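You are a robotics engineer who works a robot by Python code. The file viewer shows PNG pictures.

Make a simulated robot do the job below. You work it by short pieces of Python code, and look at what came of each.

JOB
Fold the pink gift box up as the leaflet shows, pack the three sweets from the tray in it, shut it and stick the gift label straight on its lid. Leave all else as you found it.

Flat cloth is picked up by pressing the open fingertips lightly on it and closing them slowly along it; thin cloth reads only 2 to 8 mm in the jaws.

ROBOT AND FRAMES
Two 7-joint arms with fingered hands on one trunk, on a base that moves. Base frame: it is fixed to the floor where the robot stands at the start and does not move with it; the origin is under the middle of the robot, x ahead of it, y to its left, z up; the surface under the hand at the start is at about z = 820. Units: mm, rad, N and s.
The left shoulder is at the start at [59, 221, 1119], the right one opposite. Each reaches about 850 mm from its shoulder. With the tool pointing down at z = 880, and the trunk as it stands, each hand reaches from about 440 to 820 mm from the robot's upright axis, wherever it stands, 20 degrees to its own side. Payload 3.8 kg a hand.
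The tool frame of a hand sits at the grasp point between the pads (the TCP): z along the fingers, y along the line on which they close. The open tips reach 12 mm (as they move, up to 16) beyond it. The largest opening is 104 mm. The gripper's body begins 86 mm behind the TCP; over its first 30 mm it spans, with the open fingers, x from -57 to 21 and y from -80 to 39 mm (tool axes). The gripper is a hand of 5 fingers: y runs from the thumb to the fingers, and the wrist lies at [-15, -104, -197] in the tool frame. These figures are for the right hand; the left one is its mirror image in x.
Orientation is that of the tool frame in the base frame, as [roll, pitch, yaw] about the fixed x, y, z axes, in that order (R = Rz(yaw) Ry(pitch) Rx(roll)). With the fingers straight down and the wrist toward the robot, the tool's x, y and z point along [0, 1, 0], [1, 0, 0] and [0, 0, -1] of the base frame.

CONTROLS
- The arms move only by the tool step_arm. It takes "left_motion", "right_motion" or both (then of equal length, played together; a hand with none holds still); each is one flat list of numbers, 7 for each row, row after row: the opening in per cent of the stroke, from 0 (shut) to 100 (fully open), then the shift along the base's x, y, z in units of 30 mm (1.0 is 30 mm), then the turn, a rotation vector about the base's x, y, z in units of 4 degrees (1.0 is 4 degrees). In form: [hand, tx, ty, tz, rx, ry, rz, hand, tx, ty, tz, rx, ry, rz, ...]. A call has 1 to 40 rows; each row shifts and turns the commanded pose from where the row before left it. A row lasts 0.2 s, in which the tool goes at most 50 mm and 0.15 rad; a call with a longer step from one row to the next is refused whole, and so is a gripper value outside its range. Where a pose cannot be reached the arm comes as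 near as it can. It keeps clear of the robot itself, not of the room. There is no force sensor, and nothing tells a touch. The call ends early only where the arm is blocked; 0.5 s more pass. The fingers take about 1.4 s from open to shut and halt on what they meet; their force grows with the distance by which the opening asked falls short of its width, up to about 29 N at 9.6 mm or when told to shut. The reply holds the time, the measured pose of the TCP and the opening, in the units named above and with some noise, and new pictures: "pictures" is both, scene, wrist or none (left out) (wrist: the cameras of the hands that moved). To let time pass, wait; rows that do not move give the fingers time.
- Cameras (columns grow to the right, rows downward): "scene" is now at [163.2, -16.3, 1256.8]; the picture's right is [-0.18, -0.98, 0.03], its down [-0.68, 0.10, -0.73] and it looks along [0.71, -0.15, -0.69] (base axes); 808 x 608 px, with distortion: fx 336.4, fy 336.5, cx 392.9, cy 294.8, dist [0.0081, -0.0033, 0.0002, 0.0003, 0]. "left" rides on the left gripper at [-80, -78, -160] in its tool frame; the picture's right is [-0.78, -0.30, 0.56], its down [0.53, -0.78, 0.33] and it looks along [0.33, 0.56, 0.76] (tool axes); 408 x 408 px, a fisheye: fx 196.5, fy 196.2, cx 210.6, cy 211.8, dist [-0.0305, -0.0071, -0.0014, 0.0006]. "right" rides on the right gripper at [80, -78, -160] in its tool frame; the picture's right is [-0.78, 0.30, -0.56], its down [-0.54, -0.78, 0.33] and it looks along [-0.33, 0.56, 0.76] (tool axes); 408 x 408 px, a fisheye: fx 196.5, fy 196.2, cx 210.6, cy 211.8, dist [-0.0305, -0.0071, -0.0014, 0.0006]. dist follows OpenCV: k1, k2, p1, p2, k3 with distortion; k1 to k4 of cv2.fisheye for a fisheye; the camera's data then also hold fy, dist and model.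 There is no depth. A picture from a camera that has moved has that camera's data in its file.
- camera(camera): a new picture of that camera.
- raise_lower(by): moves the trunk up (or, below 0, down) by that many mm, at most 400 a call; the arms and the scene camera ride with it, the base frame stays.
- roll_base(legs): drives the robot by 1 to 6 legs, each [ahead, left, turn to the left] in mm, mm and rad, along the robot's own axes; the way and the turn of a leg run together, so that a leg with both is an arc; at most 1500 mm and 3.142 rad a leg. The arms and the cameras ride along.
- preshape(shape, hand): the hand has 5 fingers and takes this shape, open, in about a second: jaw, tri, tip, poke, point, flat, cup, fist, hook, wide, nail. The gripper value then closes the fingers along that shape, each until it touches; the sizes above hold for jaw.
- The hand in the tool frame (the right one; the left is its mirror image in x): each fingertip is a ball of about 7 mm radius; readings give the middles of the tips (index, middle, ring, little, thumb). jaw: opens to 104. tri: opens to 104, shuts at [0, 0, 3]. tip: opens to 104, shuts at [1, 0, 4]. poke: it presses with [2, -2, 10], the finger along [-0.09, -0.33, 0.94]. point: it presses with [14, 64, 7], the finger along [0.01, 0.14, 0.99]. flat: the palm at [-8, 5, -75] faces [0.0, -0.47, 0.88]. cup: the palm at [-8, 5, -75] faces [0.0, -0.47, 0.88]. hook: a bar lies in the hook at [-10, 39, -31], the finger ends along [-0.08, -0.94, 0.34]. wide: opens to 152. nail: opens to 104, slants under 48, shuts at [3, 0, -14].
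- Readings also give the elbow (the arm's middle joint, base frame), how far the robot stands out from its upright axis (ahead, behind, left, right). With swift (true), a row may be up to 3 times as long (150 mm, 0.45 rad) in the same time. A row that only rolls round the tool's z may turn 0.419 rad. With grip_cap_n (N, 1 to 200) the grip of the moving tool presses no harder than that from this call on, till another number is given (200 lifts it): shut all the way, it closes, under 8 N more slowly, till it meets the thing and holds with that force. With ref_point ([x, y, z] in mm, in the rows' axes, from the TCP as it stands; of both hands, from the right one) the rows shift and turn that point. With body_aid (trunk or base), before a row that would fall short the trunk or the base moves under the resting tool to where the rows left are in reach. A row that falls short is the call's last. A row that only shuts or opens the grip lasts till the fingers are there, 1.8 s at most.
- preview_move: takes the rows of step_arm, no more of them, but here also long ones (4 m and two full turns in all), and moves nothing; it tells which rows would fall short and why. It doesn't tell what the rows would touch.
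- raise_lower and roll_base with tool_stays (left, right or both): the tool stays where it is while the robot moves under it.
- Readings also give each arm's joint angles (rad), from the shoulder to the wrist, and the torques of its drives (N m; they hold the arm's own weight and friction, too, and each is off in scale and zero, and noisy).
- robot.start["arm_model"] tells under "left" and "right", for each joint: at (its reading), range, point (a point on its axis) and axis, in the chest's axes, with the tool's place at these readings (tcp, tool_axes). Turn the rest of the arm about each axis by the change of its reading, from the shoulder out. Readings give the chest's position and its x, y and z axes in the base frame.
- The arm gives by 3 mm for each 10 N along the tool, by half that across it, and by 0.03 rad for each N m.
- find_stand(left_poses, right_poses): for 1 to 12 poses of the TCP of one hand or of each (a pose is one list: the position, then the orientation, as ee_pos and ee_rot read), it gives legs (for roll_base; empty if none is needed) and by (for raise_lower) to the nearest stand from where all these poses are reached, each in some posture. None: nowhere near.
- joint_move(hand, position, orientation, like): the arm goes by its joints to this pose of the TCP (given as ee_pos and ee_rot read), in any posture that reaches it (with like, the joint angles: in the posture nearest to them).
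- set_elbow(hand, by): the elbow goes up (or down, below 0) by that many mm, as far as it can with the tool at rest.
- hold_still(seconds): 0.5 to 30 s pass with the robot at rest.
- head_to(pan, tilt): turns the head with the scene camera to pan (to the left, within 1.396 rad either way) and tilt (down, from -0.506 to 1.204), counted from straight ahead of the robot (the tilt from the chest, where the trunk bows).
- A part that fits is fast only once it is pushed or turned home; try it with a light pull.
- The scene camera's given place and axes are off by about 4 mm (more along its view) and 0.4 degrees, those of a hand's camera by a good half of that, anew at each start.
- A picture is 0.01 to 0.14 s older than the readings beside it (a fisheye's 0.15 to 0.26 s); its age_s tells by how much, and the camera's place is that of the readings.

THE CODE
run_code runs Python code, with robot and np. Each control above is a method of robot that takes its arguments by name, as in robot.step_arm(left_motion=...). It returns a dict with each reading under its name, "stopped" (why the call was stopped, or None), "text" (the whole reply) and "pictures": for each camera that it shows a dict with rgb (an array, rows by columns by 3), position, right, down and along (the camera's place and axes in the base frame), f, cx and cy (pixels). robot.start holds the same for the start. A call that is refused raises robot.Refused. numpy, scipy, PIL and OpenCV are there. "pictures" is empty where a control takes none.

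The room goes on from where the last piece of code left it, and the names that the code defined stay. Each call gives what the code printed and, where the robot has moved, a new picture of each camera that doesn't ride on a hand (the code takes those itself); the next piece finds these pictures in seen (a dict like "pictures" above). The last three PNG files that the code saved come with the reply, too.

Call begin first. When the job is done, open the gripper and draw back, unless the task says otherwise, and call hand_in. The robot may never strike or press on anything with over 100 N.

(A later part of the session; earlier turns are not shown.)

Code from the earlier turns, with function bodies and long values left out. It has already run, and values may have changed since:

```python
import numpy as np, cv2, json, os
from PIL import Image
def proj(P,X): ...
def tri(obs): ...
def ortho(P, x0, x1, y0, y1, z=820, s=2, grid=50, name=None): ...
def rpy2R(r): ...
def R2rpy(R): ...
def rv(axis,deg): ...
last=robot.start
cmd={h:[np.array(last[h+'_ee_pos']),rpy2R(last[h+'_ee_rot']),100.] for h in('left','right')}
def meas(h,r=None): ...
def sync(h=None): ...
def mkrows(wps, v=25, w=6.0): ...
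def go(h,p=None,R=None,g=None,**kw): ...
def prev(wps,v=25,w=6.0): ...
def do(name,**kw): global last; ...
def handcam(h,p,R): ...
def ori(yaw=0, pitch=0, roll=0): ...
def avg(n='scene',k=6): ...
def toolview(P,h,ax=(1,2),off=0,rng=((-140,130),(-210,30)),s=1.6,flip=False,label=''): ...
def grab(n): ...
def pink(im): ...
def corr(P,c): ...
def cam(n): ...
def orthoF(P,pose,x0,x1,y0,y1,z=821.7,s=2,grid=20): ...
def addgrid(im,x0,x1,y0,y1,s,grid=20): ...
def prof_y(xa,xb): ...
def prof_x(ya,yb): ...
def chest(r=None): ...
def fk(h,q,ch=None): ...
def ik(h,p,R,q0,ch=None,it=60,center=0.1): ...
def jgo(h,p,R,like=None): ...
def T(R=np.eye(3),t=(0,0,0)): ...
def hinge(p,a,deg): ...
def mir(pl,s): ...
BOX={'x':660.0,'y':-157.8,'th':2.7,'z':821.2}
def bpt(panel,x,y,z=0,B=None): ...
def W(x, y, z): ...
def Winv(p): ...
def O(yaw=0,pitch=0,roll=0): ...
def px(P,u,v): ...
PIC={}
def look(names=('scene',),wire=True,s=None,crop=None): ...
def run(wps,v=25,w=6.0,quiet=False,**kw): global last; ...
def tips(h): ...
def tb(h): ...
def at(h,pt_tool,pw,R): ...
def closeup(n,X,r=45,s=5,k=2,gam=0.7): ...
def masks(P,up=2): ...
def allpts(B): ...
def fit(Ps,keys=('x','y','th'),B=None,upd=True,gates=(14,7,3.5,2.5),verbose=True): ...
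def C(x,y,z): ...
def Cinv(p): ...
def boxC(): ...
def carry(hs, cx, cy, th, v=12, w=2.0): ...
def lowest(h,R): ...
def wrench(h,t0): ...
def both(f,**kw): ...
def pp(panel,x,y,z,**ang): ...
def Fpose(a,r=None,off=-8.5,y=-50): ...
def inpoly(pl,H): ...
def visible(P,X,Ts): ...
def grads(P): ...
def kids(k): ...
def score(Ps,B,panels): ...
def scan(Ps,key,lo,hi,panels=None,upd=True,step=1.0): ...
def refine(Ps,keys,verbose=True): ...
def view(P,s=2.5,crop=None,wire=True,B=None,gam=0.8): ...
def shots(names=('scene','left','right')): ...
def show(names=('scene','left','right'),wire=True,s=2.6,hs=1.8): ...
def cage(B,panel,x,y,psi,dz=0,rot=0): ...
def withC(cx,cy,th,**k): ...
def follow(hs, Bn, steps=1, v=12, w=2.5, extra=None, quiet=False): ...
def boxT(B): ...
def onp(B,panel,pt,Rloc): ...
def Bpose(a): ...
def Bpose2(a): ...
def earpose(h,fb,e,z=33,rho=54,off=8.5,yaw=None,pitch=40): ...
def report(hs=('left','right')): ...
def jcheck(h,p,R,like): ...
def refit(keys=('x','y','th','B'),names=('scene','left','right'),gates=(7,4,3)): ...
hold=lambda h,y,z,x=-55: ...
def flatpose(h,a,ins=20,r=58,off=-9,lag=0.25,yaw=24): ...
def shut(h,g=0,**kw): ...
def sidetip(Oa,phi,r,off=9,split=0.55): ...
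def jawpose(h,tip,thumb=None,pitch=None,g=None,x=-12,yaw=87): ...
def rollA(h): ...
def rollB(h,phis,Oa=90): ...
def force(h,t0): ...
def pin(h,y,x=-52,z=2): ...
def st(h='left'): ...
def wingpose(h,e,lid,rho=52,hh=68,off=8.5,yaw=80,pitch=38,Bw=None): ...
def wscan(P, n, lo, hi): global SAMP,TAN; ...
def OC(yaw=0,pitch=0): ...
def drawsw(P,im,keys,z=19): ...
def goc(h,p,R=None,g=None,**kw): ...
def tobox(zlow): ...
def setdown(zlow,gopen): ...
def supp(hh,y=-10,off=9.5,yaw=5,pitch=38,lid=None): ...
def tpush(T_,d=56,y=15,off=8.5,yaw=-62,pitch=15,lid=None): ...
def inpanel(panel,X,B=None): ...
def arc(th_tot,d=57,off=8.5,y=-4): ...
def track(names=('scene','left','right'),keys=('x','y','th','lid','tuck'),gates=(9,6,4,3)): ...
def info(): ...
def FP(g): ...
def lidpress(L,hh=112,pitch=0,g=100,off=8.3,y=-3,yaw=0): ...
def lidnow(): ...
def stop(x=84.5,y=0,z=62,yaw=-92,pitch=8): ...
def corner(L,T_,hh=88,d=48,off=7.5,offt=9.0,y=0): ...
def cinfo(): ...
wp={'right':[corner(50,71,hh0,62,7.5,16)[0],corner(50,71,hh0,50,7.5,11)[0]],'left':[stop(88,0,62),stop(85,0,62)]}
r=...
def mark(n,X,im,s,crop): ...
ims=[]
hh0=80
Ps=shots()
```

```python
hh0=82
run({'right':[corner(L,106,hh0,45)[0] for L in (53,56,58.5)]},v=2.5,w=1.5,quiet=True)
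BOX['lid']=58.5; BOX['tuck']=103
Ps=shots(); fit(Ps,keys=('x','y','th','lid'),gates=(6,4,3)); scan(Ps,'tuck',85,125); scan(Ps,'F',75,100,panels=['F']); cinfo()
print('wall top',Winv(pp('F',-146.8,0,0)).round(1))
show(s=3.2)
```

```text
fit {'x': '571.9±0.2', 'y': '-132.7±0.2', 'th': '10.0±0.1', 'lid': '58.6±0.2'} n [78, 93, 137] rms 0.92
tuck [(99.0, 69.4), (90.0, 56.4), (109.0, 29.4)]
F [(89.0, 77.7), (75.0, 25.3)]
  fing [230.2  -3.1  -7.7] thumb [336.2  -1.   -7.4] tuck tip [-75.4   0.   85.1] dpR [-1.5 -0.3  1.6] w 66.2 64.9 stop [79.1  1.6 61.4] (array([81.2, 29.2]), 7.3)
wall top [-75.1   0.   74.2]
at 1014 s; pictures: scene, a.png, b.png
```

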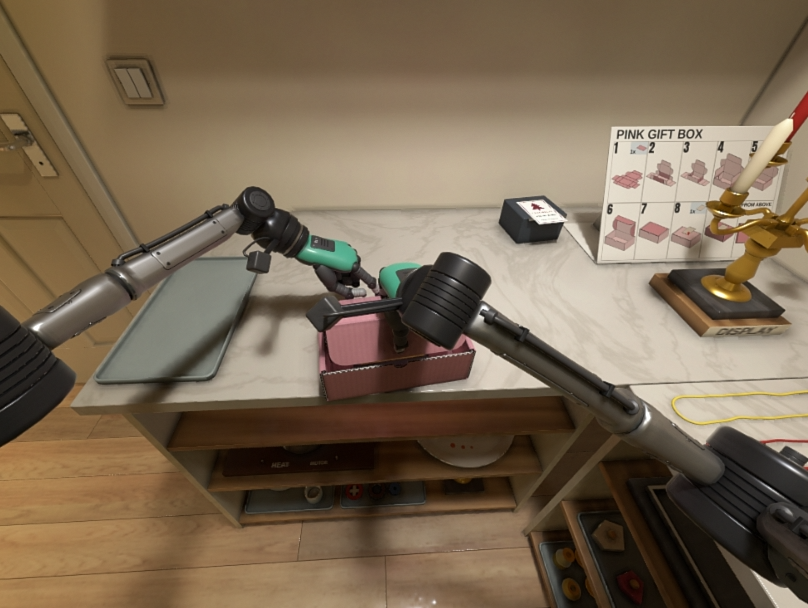

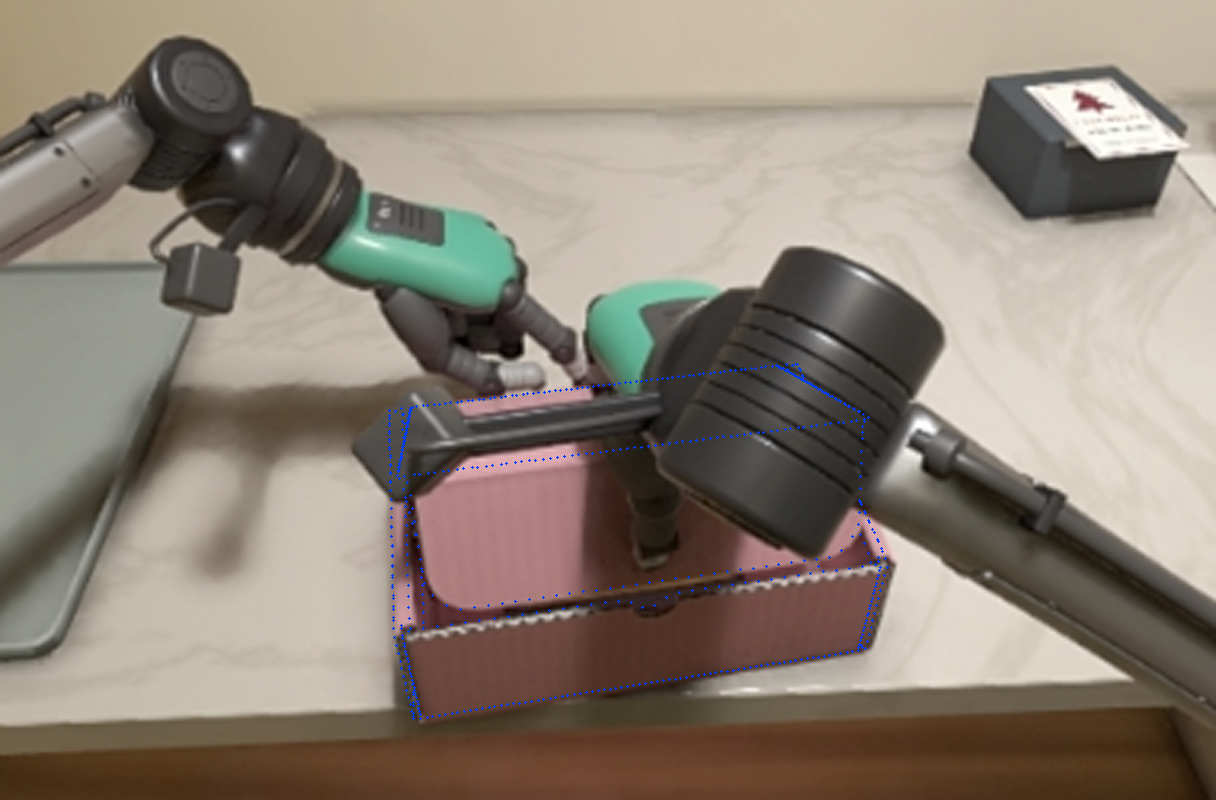

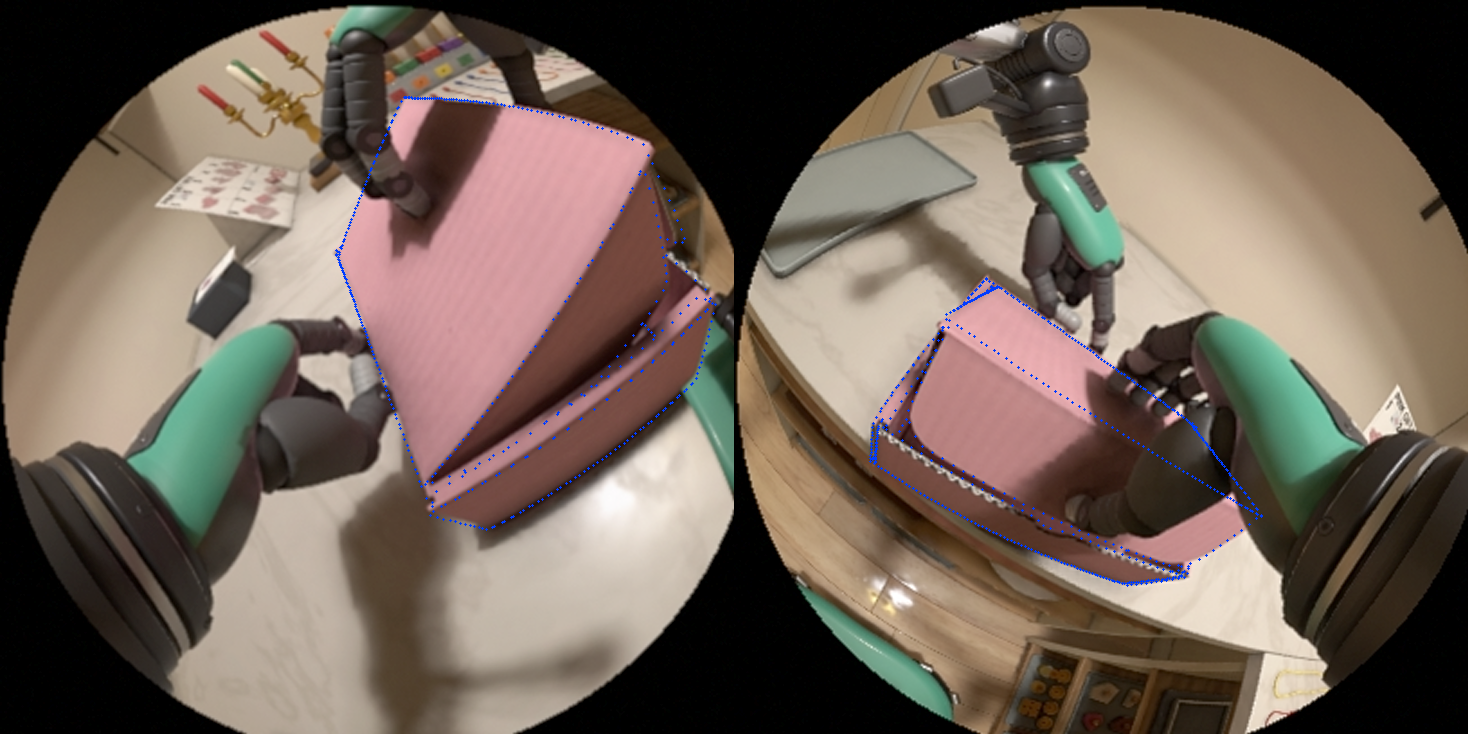

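```python
run({'right':[corner(58.5,109.5,hh0,45)[0]]+[corner(L,109,hh0,45)[0] for L in (61,63.5,65)]},v=2,w=1.2,quiet=True)
BOX['lid']=65; BOX['tuck']=104
Ps=shots(); fit(Ps,keys=('x','y','th','lid'),gates=(6,4,3)); scan(Ps,'F',75,100,panels=['F']); cinfo()
show(s=3.2,wire=False)
```

```text
fit {'x': '572.0±0.2', 'y': '-132.9±0.2', 'th': '9.9±0.1', 'lid': '65.4±0.3'} n [53, 90, 117] rms 0.83
F [(88.0, 38.8), (85.0, 33.8)]
  fing [230.6  -1.6  -5.7] thumb [339.4  -0.6  -9.9] tuck tip [-70.   -0.   66.2] dpR [-1.8  0.  -0.9] w 62.8 63.0 stop [79.6  3.  61.4] (array([81.2, 29. ]), 7.2)
at 1016 s; pictures: scene, a.png, b.png
```

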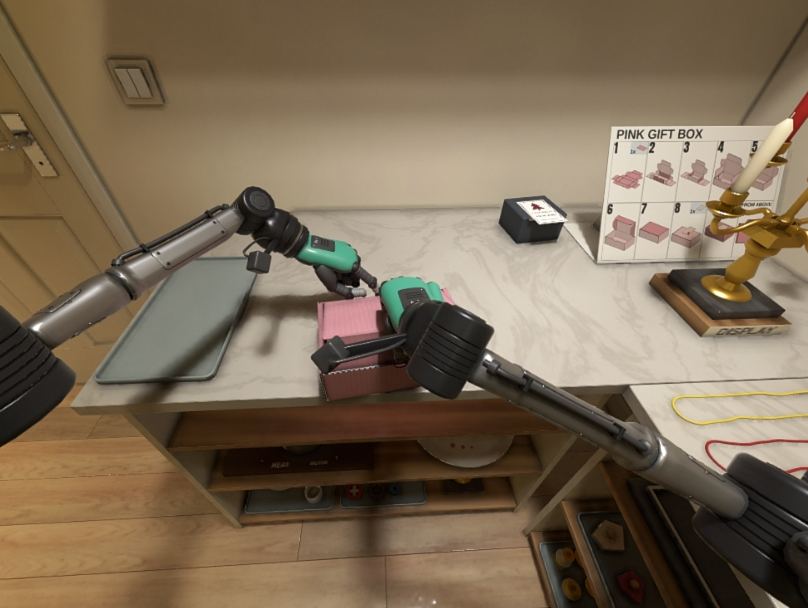

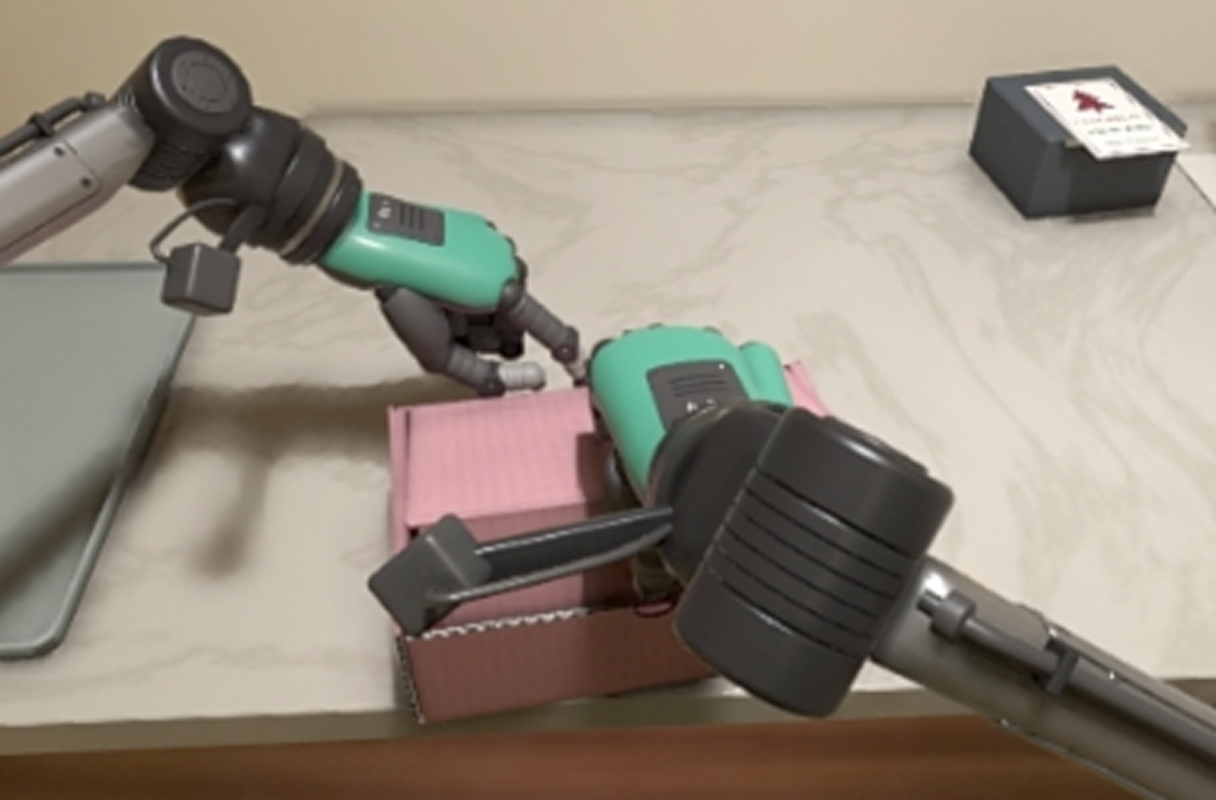

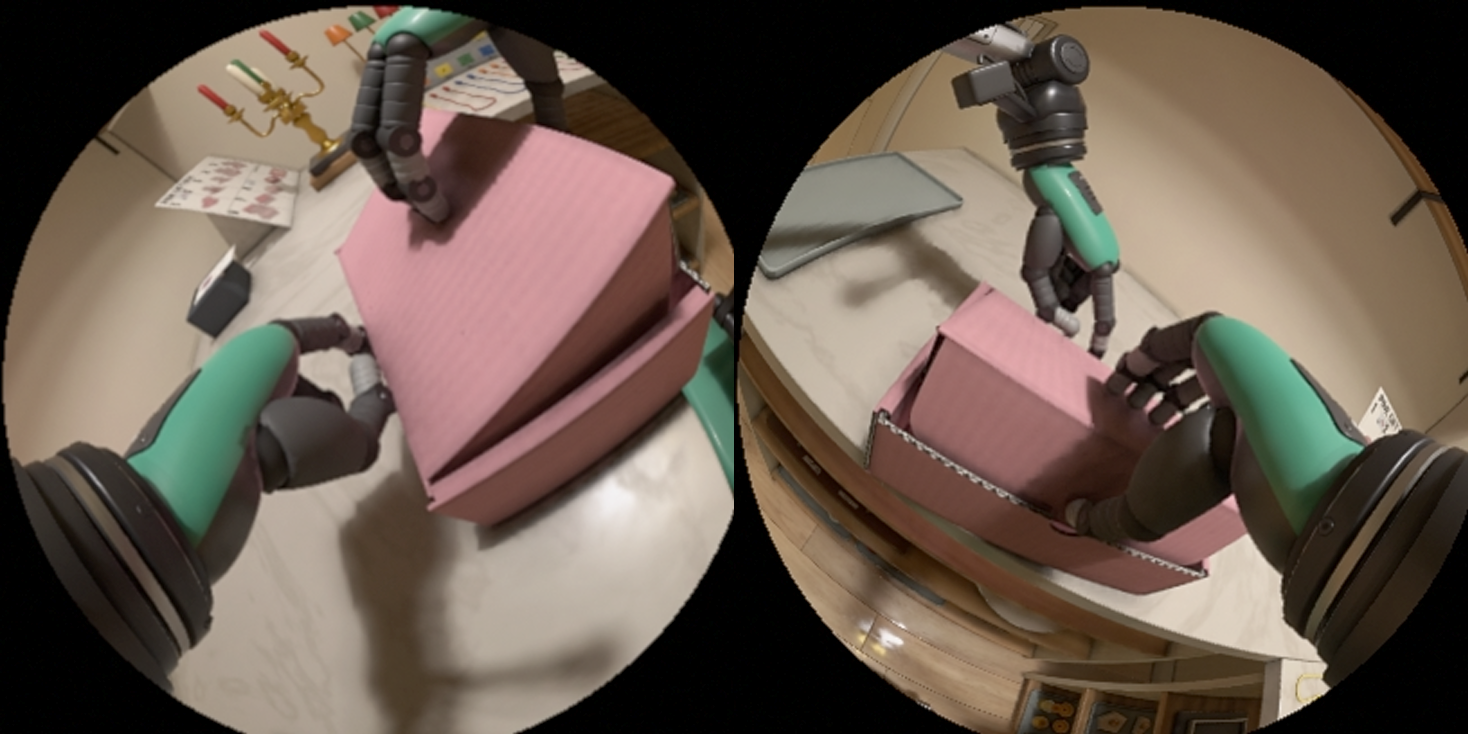

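```python
w_,pit=corner(67.5,106,hh0,42); print(pit)
run({'right':[w_]},v=2,w=1.2,quiet=True)
run({'right':[lidpress(68,hh=83,pitch=pit-2,g=72,off=7.5),lidpress(69,hh=83,pitch=pit-4,g=85,off=7.5)]},v=1.5,w=1.2,quiet=True)
BOX['lid']=68; BOX['tuck']=101
Ps=shots(); fit(Ps,keys=('x','y','th','lid'),gates=(6,4,3)); scan(Ps,'F',75,100,panels=['F']); cinfo()
show(s=3.2,wire=False)
```

```text
19.698381269663855
fit {'x': '572.3±0.2', 'y': '-132.5±0.2', 'th': '9.9±0.2', 'lid': '66.9±0.5'} n [43, 79, 138] rms 0.83
F [(89.0, 37.4)]
  fing [226.9  -3.9  -6.7] thumb [342.5  -0.8 -30.9] tuck tip [-73.2   0.   63.1] dpR [ 1.5 -0.6  0.8] w 89.3 88.4 stop [78.5  1.7 61.3] (array([81.6, 29.4]), 7.2)
at 1020 s; pictures: scene, a.png, b.png
```

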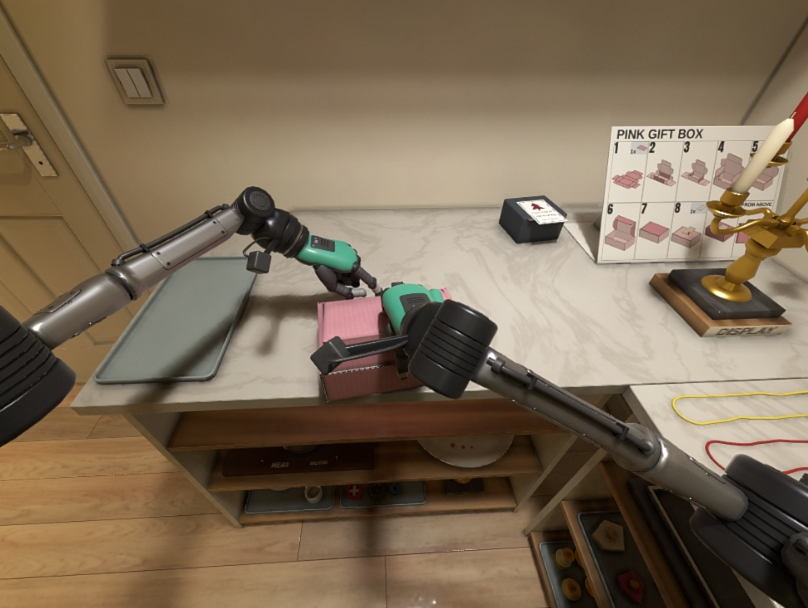

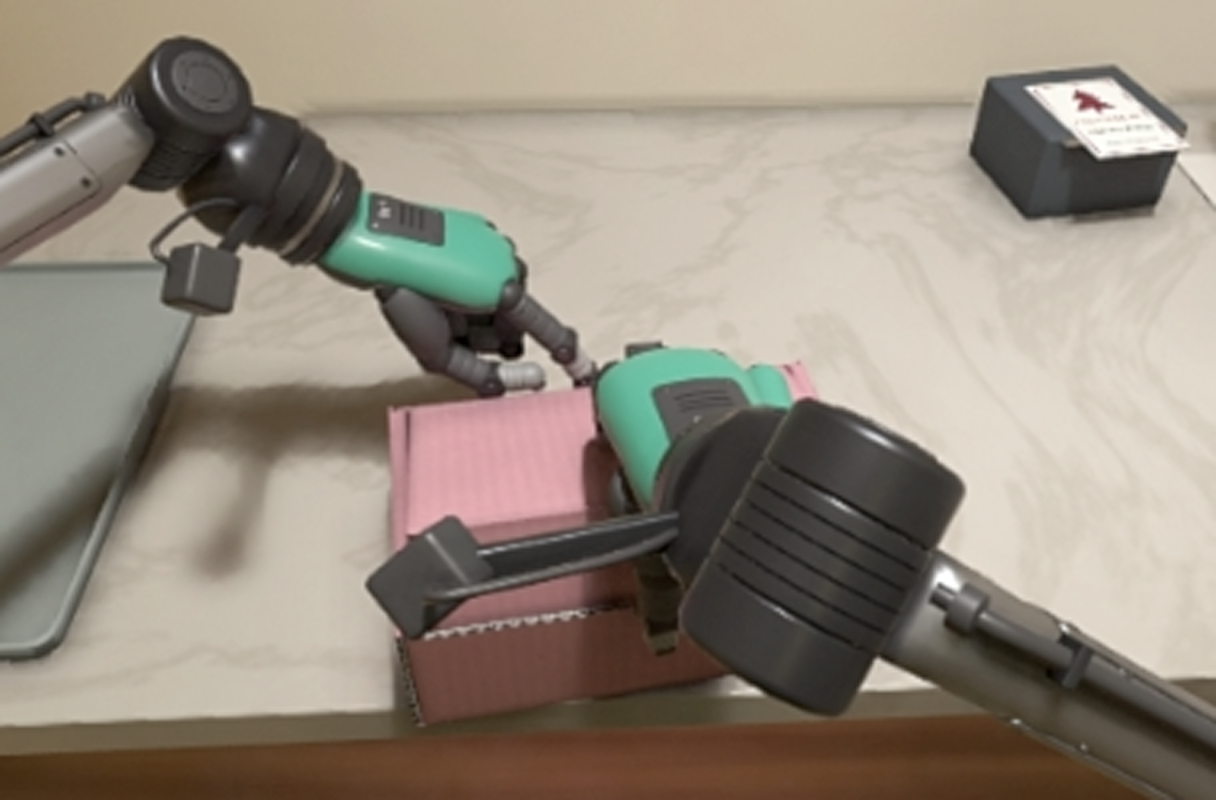

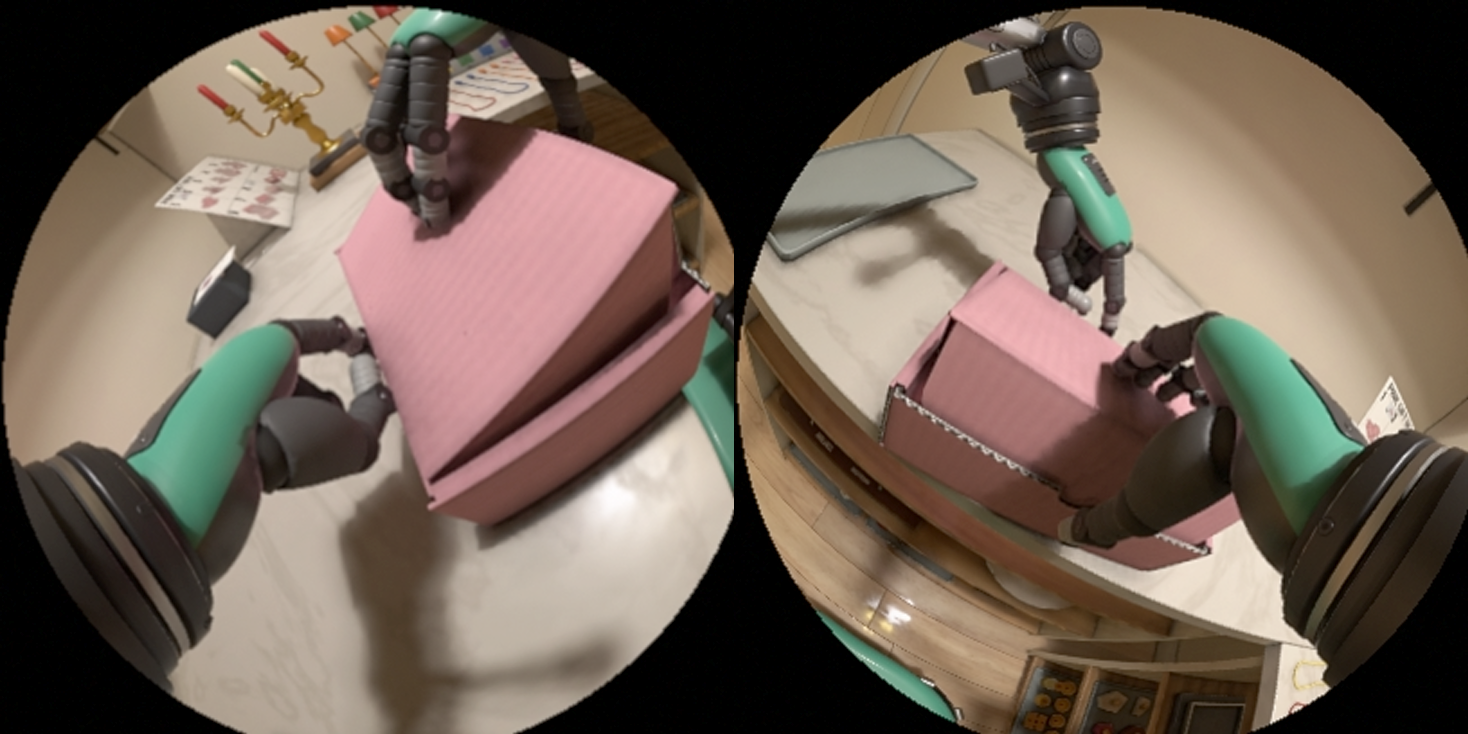

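```python
for Lc in (74,80,86):
    run({'right':[lidpress(Lc,hh=82,pitch=16,g=85,off=7.5)]},v=2,w=1.2,quiet=True)
    BOX['lid']=Lc-2.5; BOX['tuck']=180-BOX['lid']-np.degrees(np.arcsin(np.clip((146.5-144*np.sin(np.radians(BOX['lid'])))/68,-1,1)))
    Ps=shots(); fit(Ps,keys=('x','y','th','lid'),gates=(6,4,3)); cinfo()
show(s=3.2,wire=False)
```

```text
fit {'x': '571.7±0.2', 'y': '-133.0±0.2', 'th': '10.1±0.1', 'lid': '70.9±0.4'} n [66, 86, 119] rms 0.73
  fing [226.4  -3.4  -3.1] thumb [339.6   0.8 -30.9] tuck tip [-73.2  -0.   53.1] dpR [ 1.3 -0.  -0.3] w 88.7 88.4 stop [79.1  1.8 61.3] (array([80.9, 29. ]), 7.4)
fit {'x': '572.2±0.2', 'y': '-132.8±0.2', 'th': '9.9±0.1', 'lid': '79.2±0.5'} n [96, 87, 112] rms 0.77
  fing [227.4  -3.9  -7.7] thumb [322.8  -0.5 -35. ] tuck tip [-71.8   0.   32.3] dpR [ 1.4 -0.2  1.2] w 89.8 88.4 stop [78.5  2.  61.4] (array([81.4, 29.1]), 7.2)
fit {'x': '571.6±0.2', 'y': '-132.6±0.2', 'th': '10.0±0.1', 'lid': '83.3±0.6'} n [127, 91, 112] rms 0.84
  fing [227.2  -2.8  -5.2] thumb [320.6   0.4 -35.5] tuck tip [-73.   0.  22.] dpR [0.3 0.4 1.2] w 87.2 88.4 stop [79.1  1.7 61.4] (array([80.9, 29.3]), 7.3)
at 1024 s; pictures: scene, a.png, b.png
```

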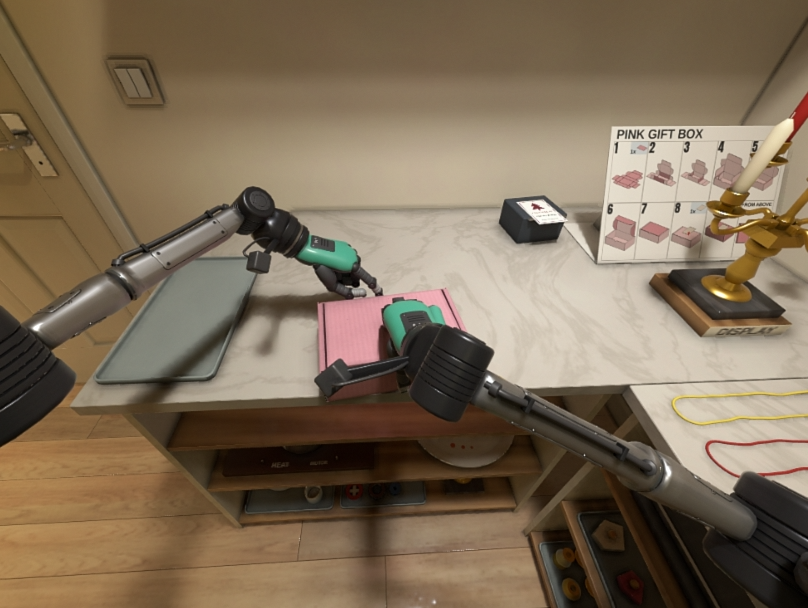

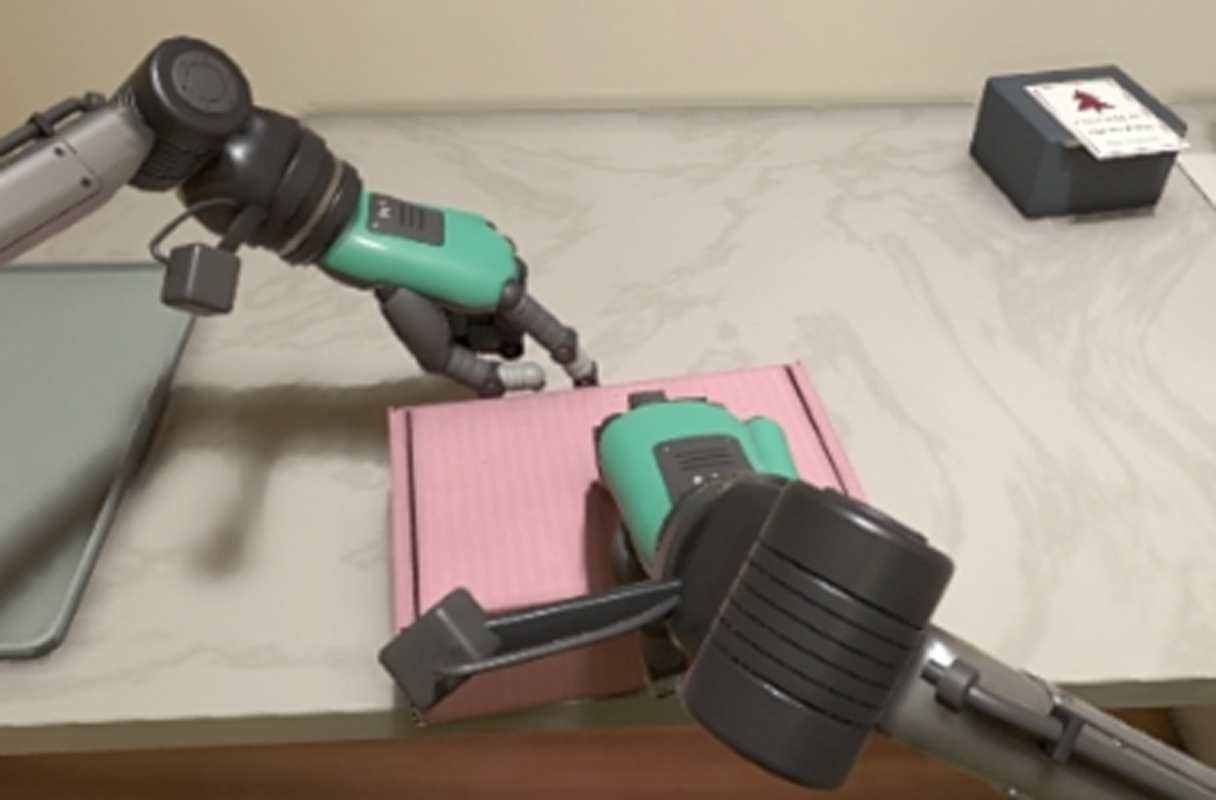

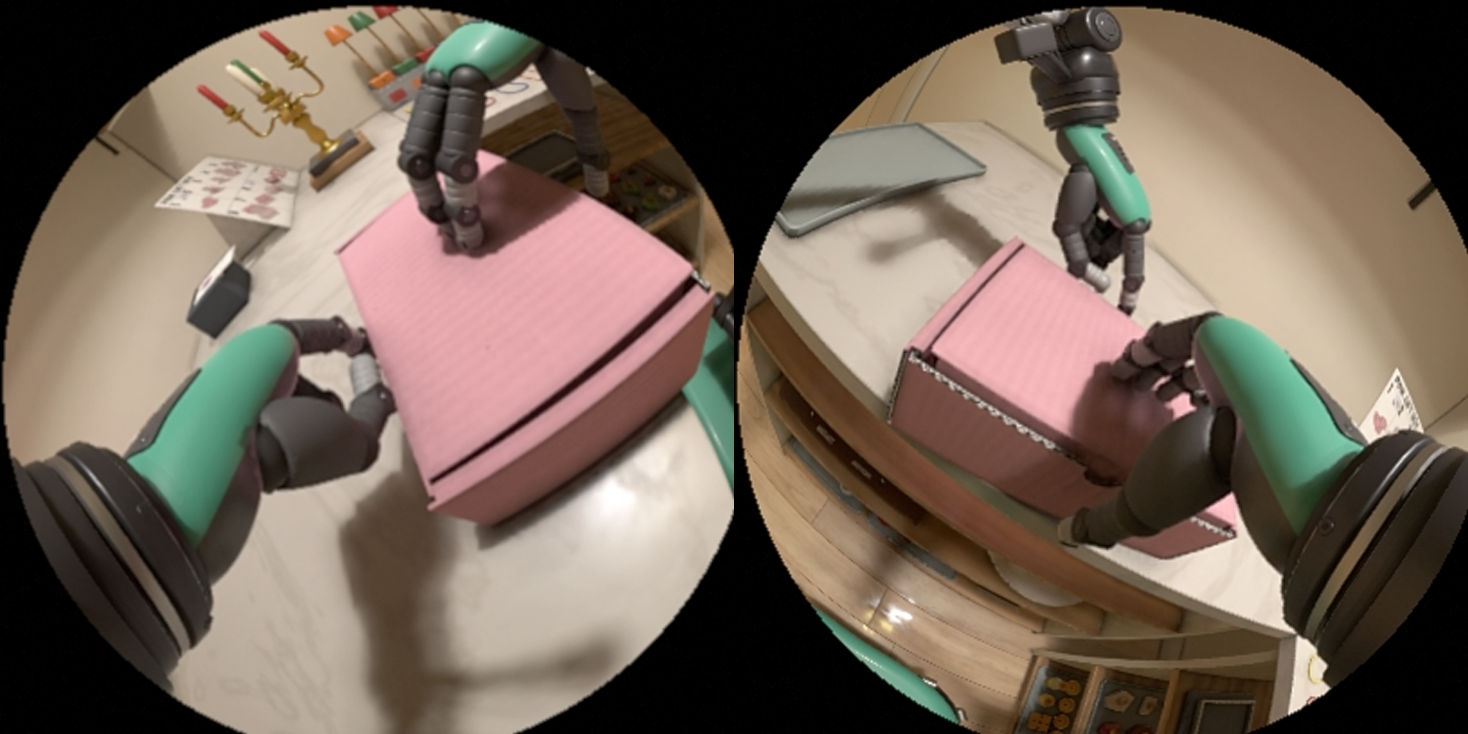

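```python
for Lc in (90,93.5,96):
    run({'right':[lidpress(Lc,hh=82,pitch=16,g=85,off=7.5)]},v=1.5,w=1.2,quiet=True)
    print(tb('right')[:3,2],(meas('right')[0]-cmd['right'][0]).round(1))
BOX['lid']=90; BOX['tuck']=88
do('hold_still',seconds=2)
Ps=shots(); fit(Ps,keys=('x','y','th','lid'),gates=(6,4,3)); cinfo()
a=view(PIC['right'],s=2,wire=False)
run({'right':[lidpress(90,hh=82,pitch=16,g=85,off=20)]},v=2,quiet=True)
do('hold_still',seconds=2)
Ps=shots(); fit(Ps,keys=('x','y','th','lid'),gates=(6,4,3)); cinfo()
show(s=3.2,wire=False)
Image.fromarray(np.hstack([a,view(PIC['right'],s=2,wire=False)])).save('a.png')
```

```text
[81.2 80.  83.3] [0.  0.3 0. ]
[81.5 81.5 83.6] [0.3 0.4 4.7]
[81.8 81.  83.9] [-0.   0.5  8.1]
fit {'x': '570.8±0.2', 'y': '-133.8±0.2', 'th': '10.2±0.1', 'lid': '84.4±0.6'} n [139, 97, 97] rms 0.84
  fing [227.   -1.9  -0.7] thumb [329.5   1.9 -31.7] tuck tip [-78.6  -0.   19.8] dpR [0.6 0.2 7.9] w 87.7 88.4 stop [79.   0.5 60. ] (array([80. , 28.2]), 7.5)
fit {'x': '572.1±0.2', 'y': '-133.7±0.2', 'th': '10.0±0.1', 'lid': '85.1±0.4'} n [117, 90, 108] rms 0.67
  fing [230.4  -2.6 -12.9] thumb [313.    0.6 -36.7] tuck tip [-77.9  -0.   18. ] dpR [0.2 0.4 0.2] w 88.0 88.4 stop [79.3  2.9 60.7] (array([81.4, 28.2]), 7.3)
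at 1034 s; pictures: scene, b.png, a.png
```

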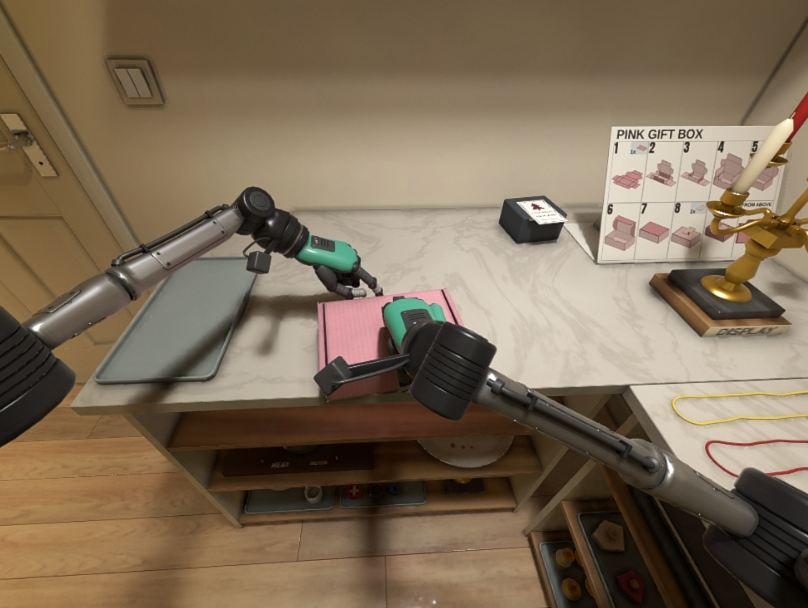

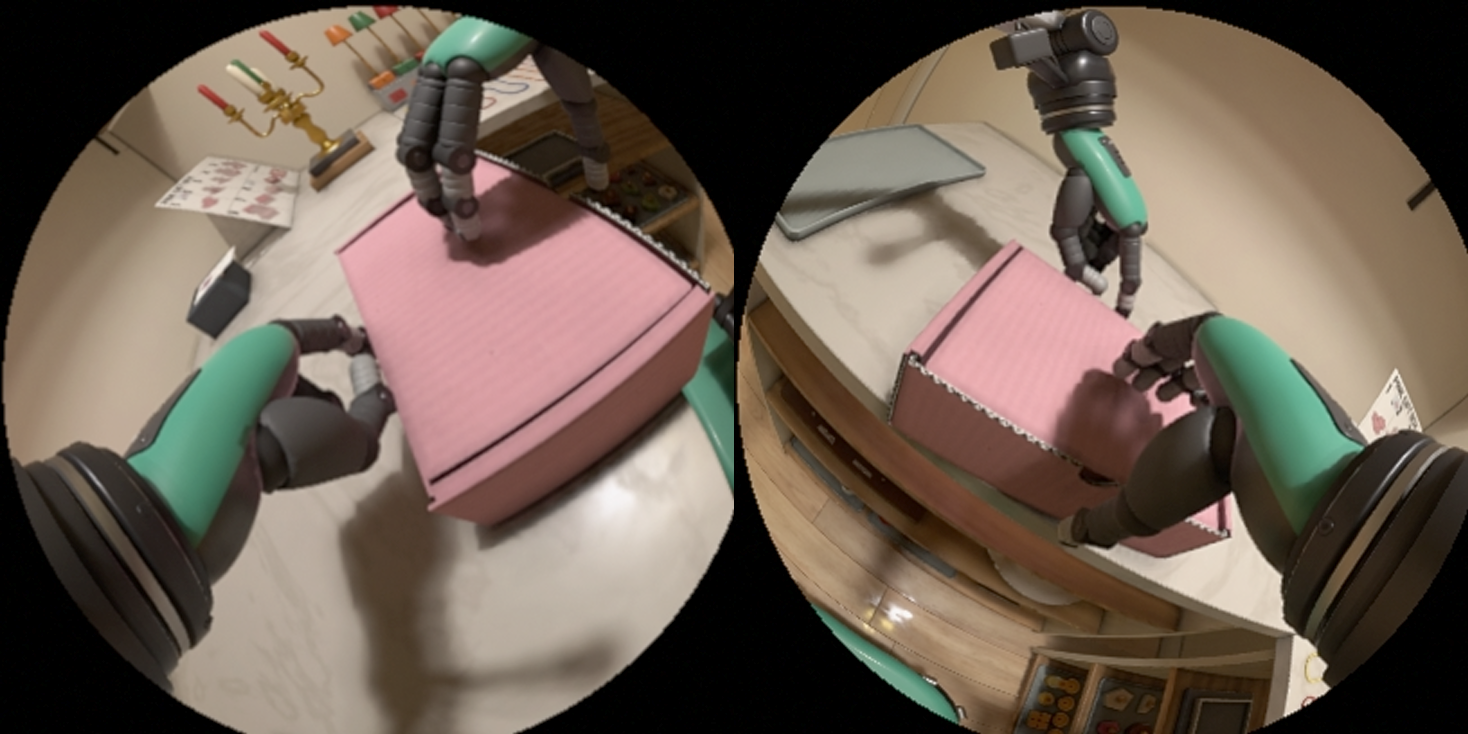

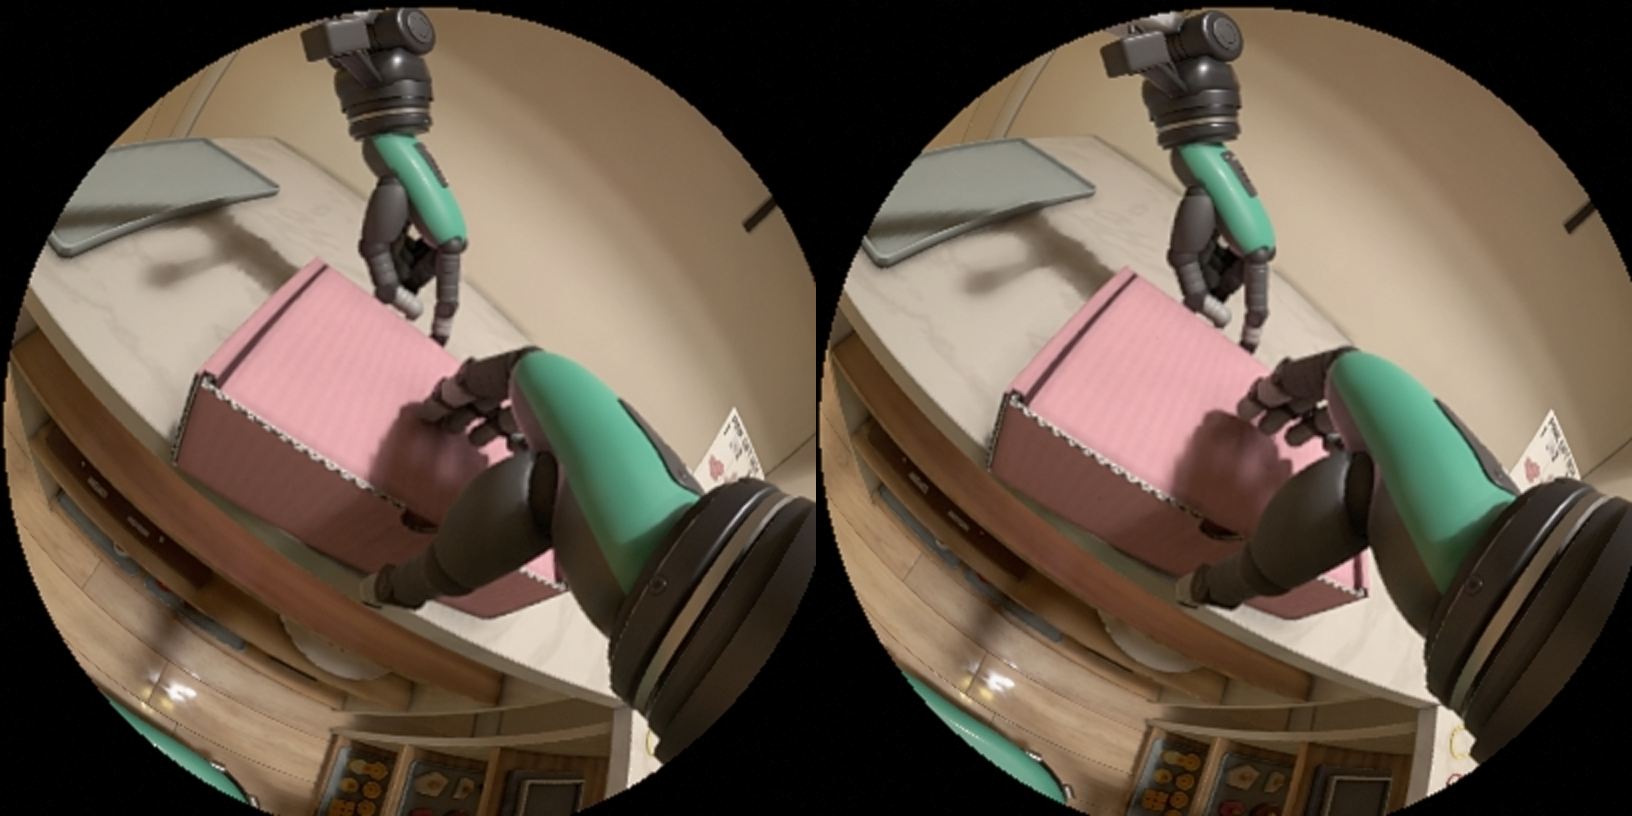

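```python
BOX['lid']=90; BOX['tuck']=89; BOX['F']=88.5; BOX['wL']=BOX['wR']=93
run({'left':[stop(95,5,70),stop(95,30,150),(W(0,270,200),O(-65,8),None)]},v=18)
R=O(0,24)
thumbT=np.array([0,-(6.8+0.52*85),2])
run({'right':[(at('right',thumbT,W(-100,14,55),R),R,None)]},v=6,quiet=True); print(tb('right'))
p0=cmd['right'][0].copy(); d=rv([0,0,1],5)@np.array([1.,0,0])
for k in (30,50,66):
    go('right',p0+d*k,v=4,quiet=True)
    BOX['x']+=16*d[0]; BOX['y']+=16*d[1]
    track(keys=('x','y','th'),gates=(12,7,4,3)); print(boxC(),tb('right')[4])
show(s=3.2)
```

```text
L dp [ 1.2  1.1 -0.2] dr 0.3 w 96.2 q [ 1.4  1.3 -1.1  1.9  1.9 -1.1 -0.5] elb [ 165  373 1139]
[[  -7.    20.4   94.8]
 [  -6.9    3.9   93.3]
 [  -7.4  -13.3   97. ]
 [ -16.6  -28.4  112. ]
 [-101.7   15.7   53.4]]
fit {'x': '584.0±0.2', 'y': '-132.9±0.1', 'th': '9.7±0.1'} n [171, 90, 131] rms 0.66
(array([93.3, 28.5]), 7.0) [-85.4  12.5  53.3]
fit {'x': '602.9±0.2', 'y': '-130.9±0.1', 'th': '9.4±0.1'} n [166, 115, 149] rms 0.79
(array([112.3,  29.6]), 6.7) [-84.   11.1  53.6]
fit {'x': '619.9±0.2', 'y': '-128.1±0.2', 'th': '9.4±0.1'} n [168, 106, 167] rms 1.24
(array([129.3,  31.5]), 6.7) [-84.4  10.7  53.9]
at 1044 s; pictures: scene, a.png, b.png
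```

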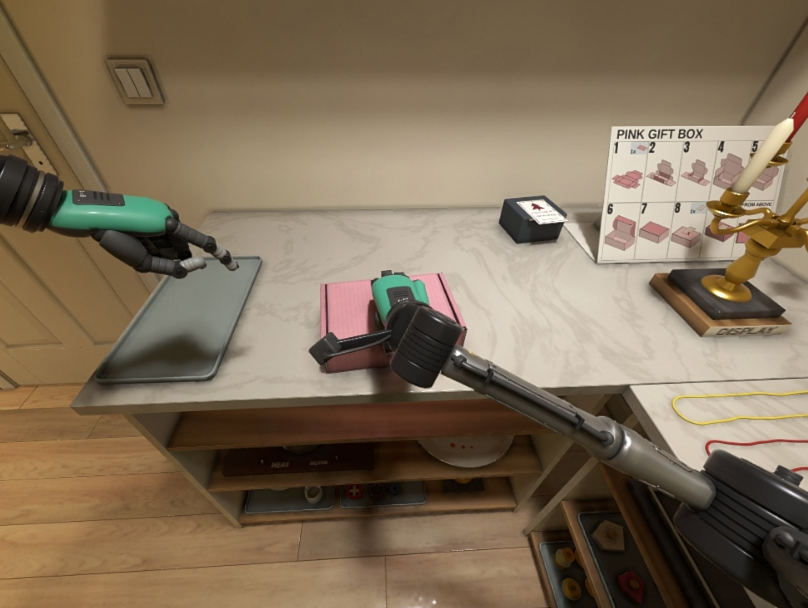

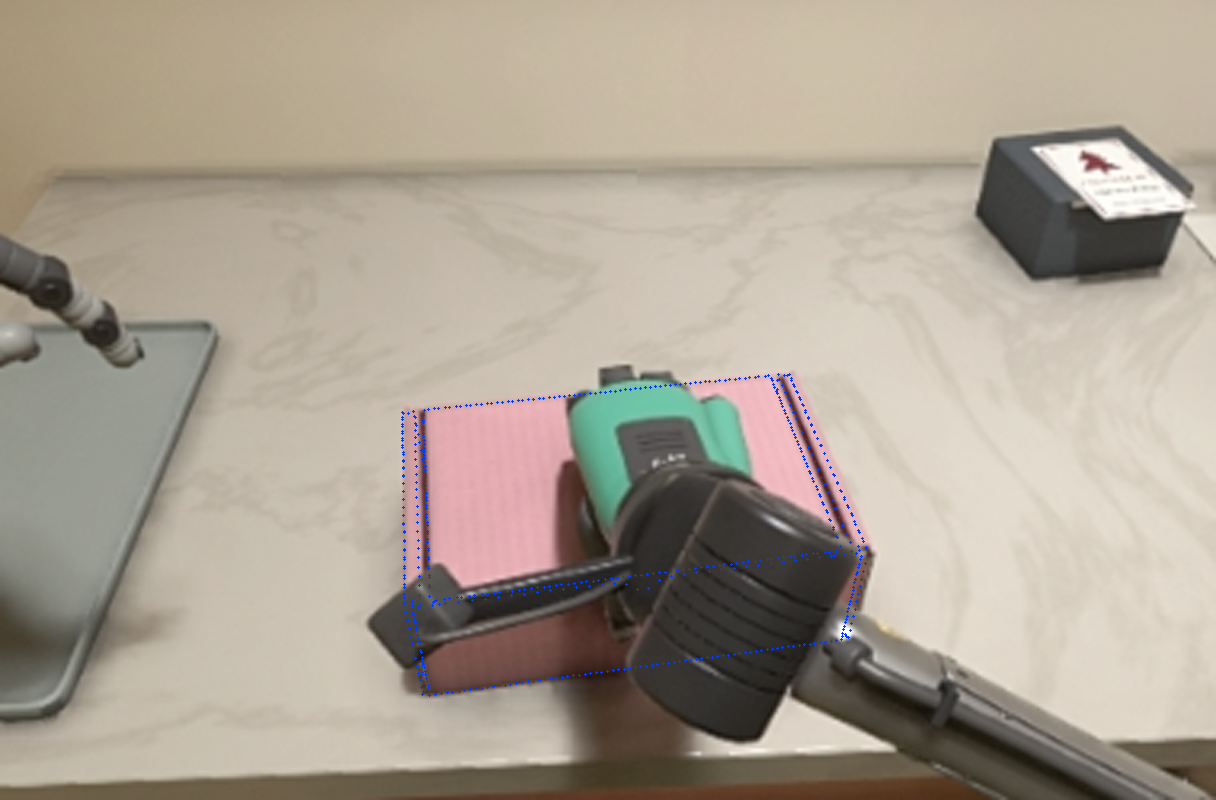

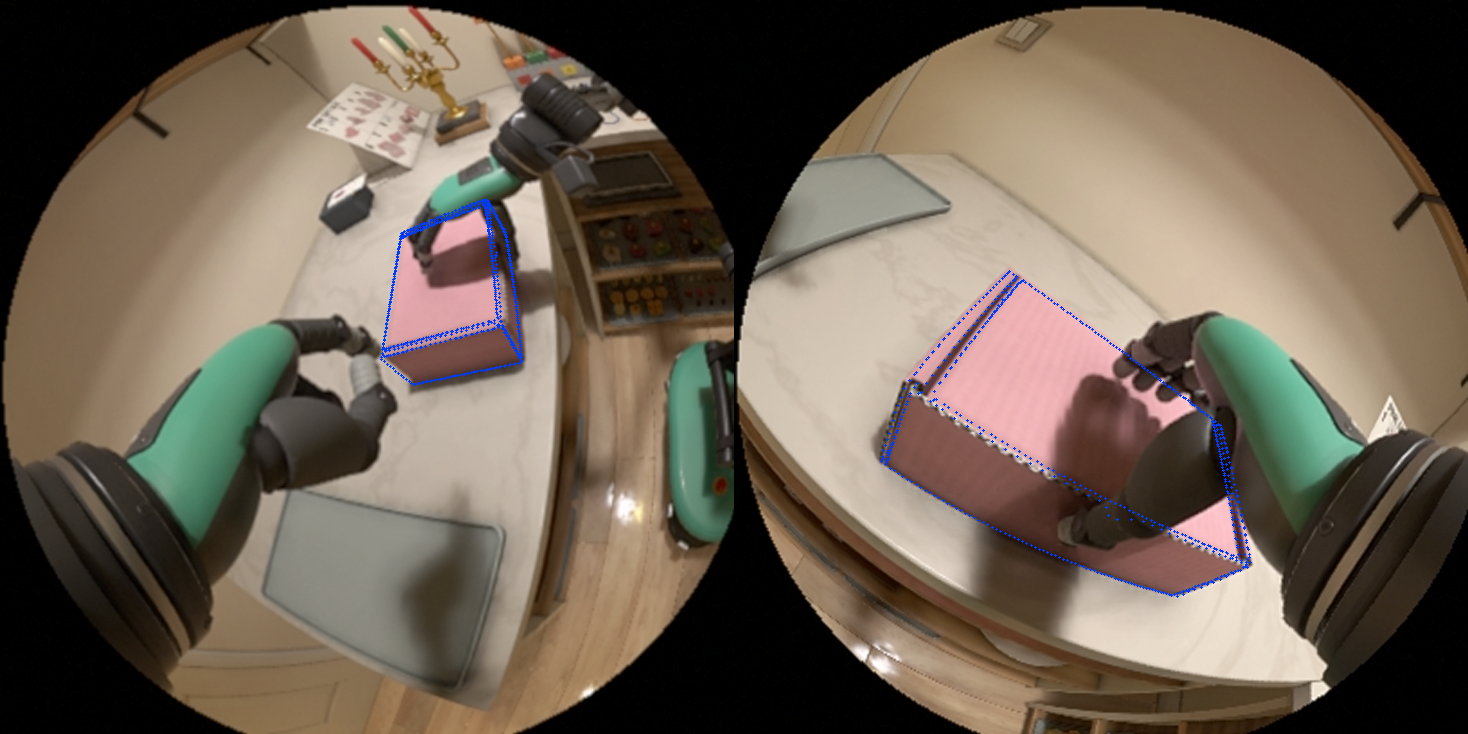

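```python
go('right',cmd['right'][0]+[-15,0,10],v=6,quiet=True)
go('right',W(-50,-20,170),O(0,24),v=15,quiet=True)
print(last['stands out'],last['robot x, y, heading'])
wp={'right':[(np.array([760,-380,1010.]),ori(-15,40),100)]}
r=prev(wp)
if 'every row is in reach' in r['text']:
    run(wp,v=20,w=5)
do('head_to',pan=-0.35,tilt=0.5)
P=avg('right',4); S=avg('scene',4); PIC['right']=P; PIC['scene']=S
Image.fromarray(view(P,s=2.4,wire=False)).save('a.png')
```

```text
[589.0, 363.0, 568.0, 420.0] [47.3, -130.7, 0.048]
every row is in reach
right fingertips at the last pose, as now bent (base frame): [[800.0, -386.0, 1040.0], [796.0, -403.0, 1039.0], [790.0, -419.0, 1043.0], [775.0, -430.0, 1054.0], [722.0, -372.0, 974.0]]
R dp [-0.7 -0.1 -0.7] dr 0.3 w 101.3 q [ 0.9  0.7 -0.7  1.7 -0.1 -1.1  1. ] elb [ 290 -516 1006]
at 1052 s; pictures: scene, a.png
```

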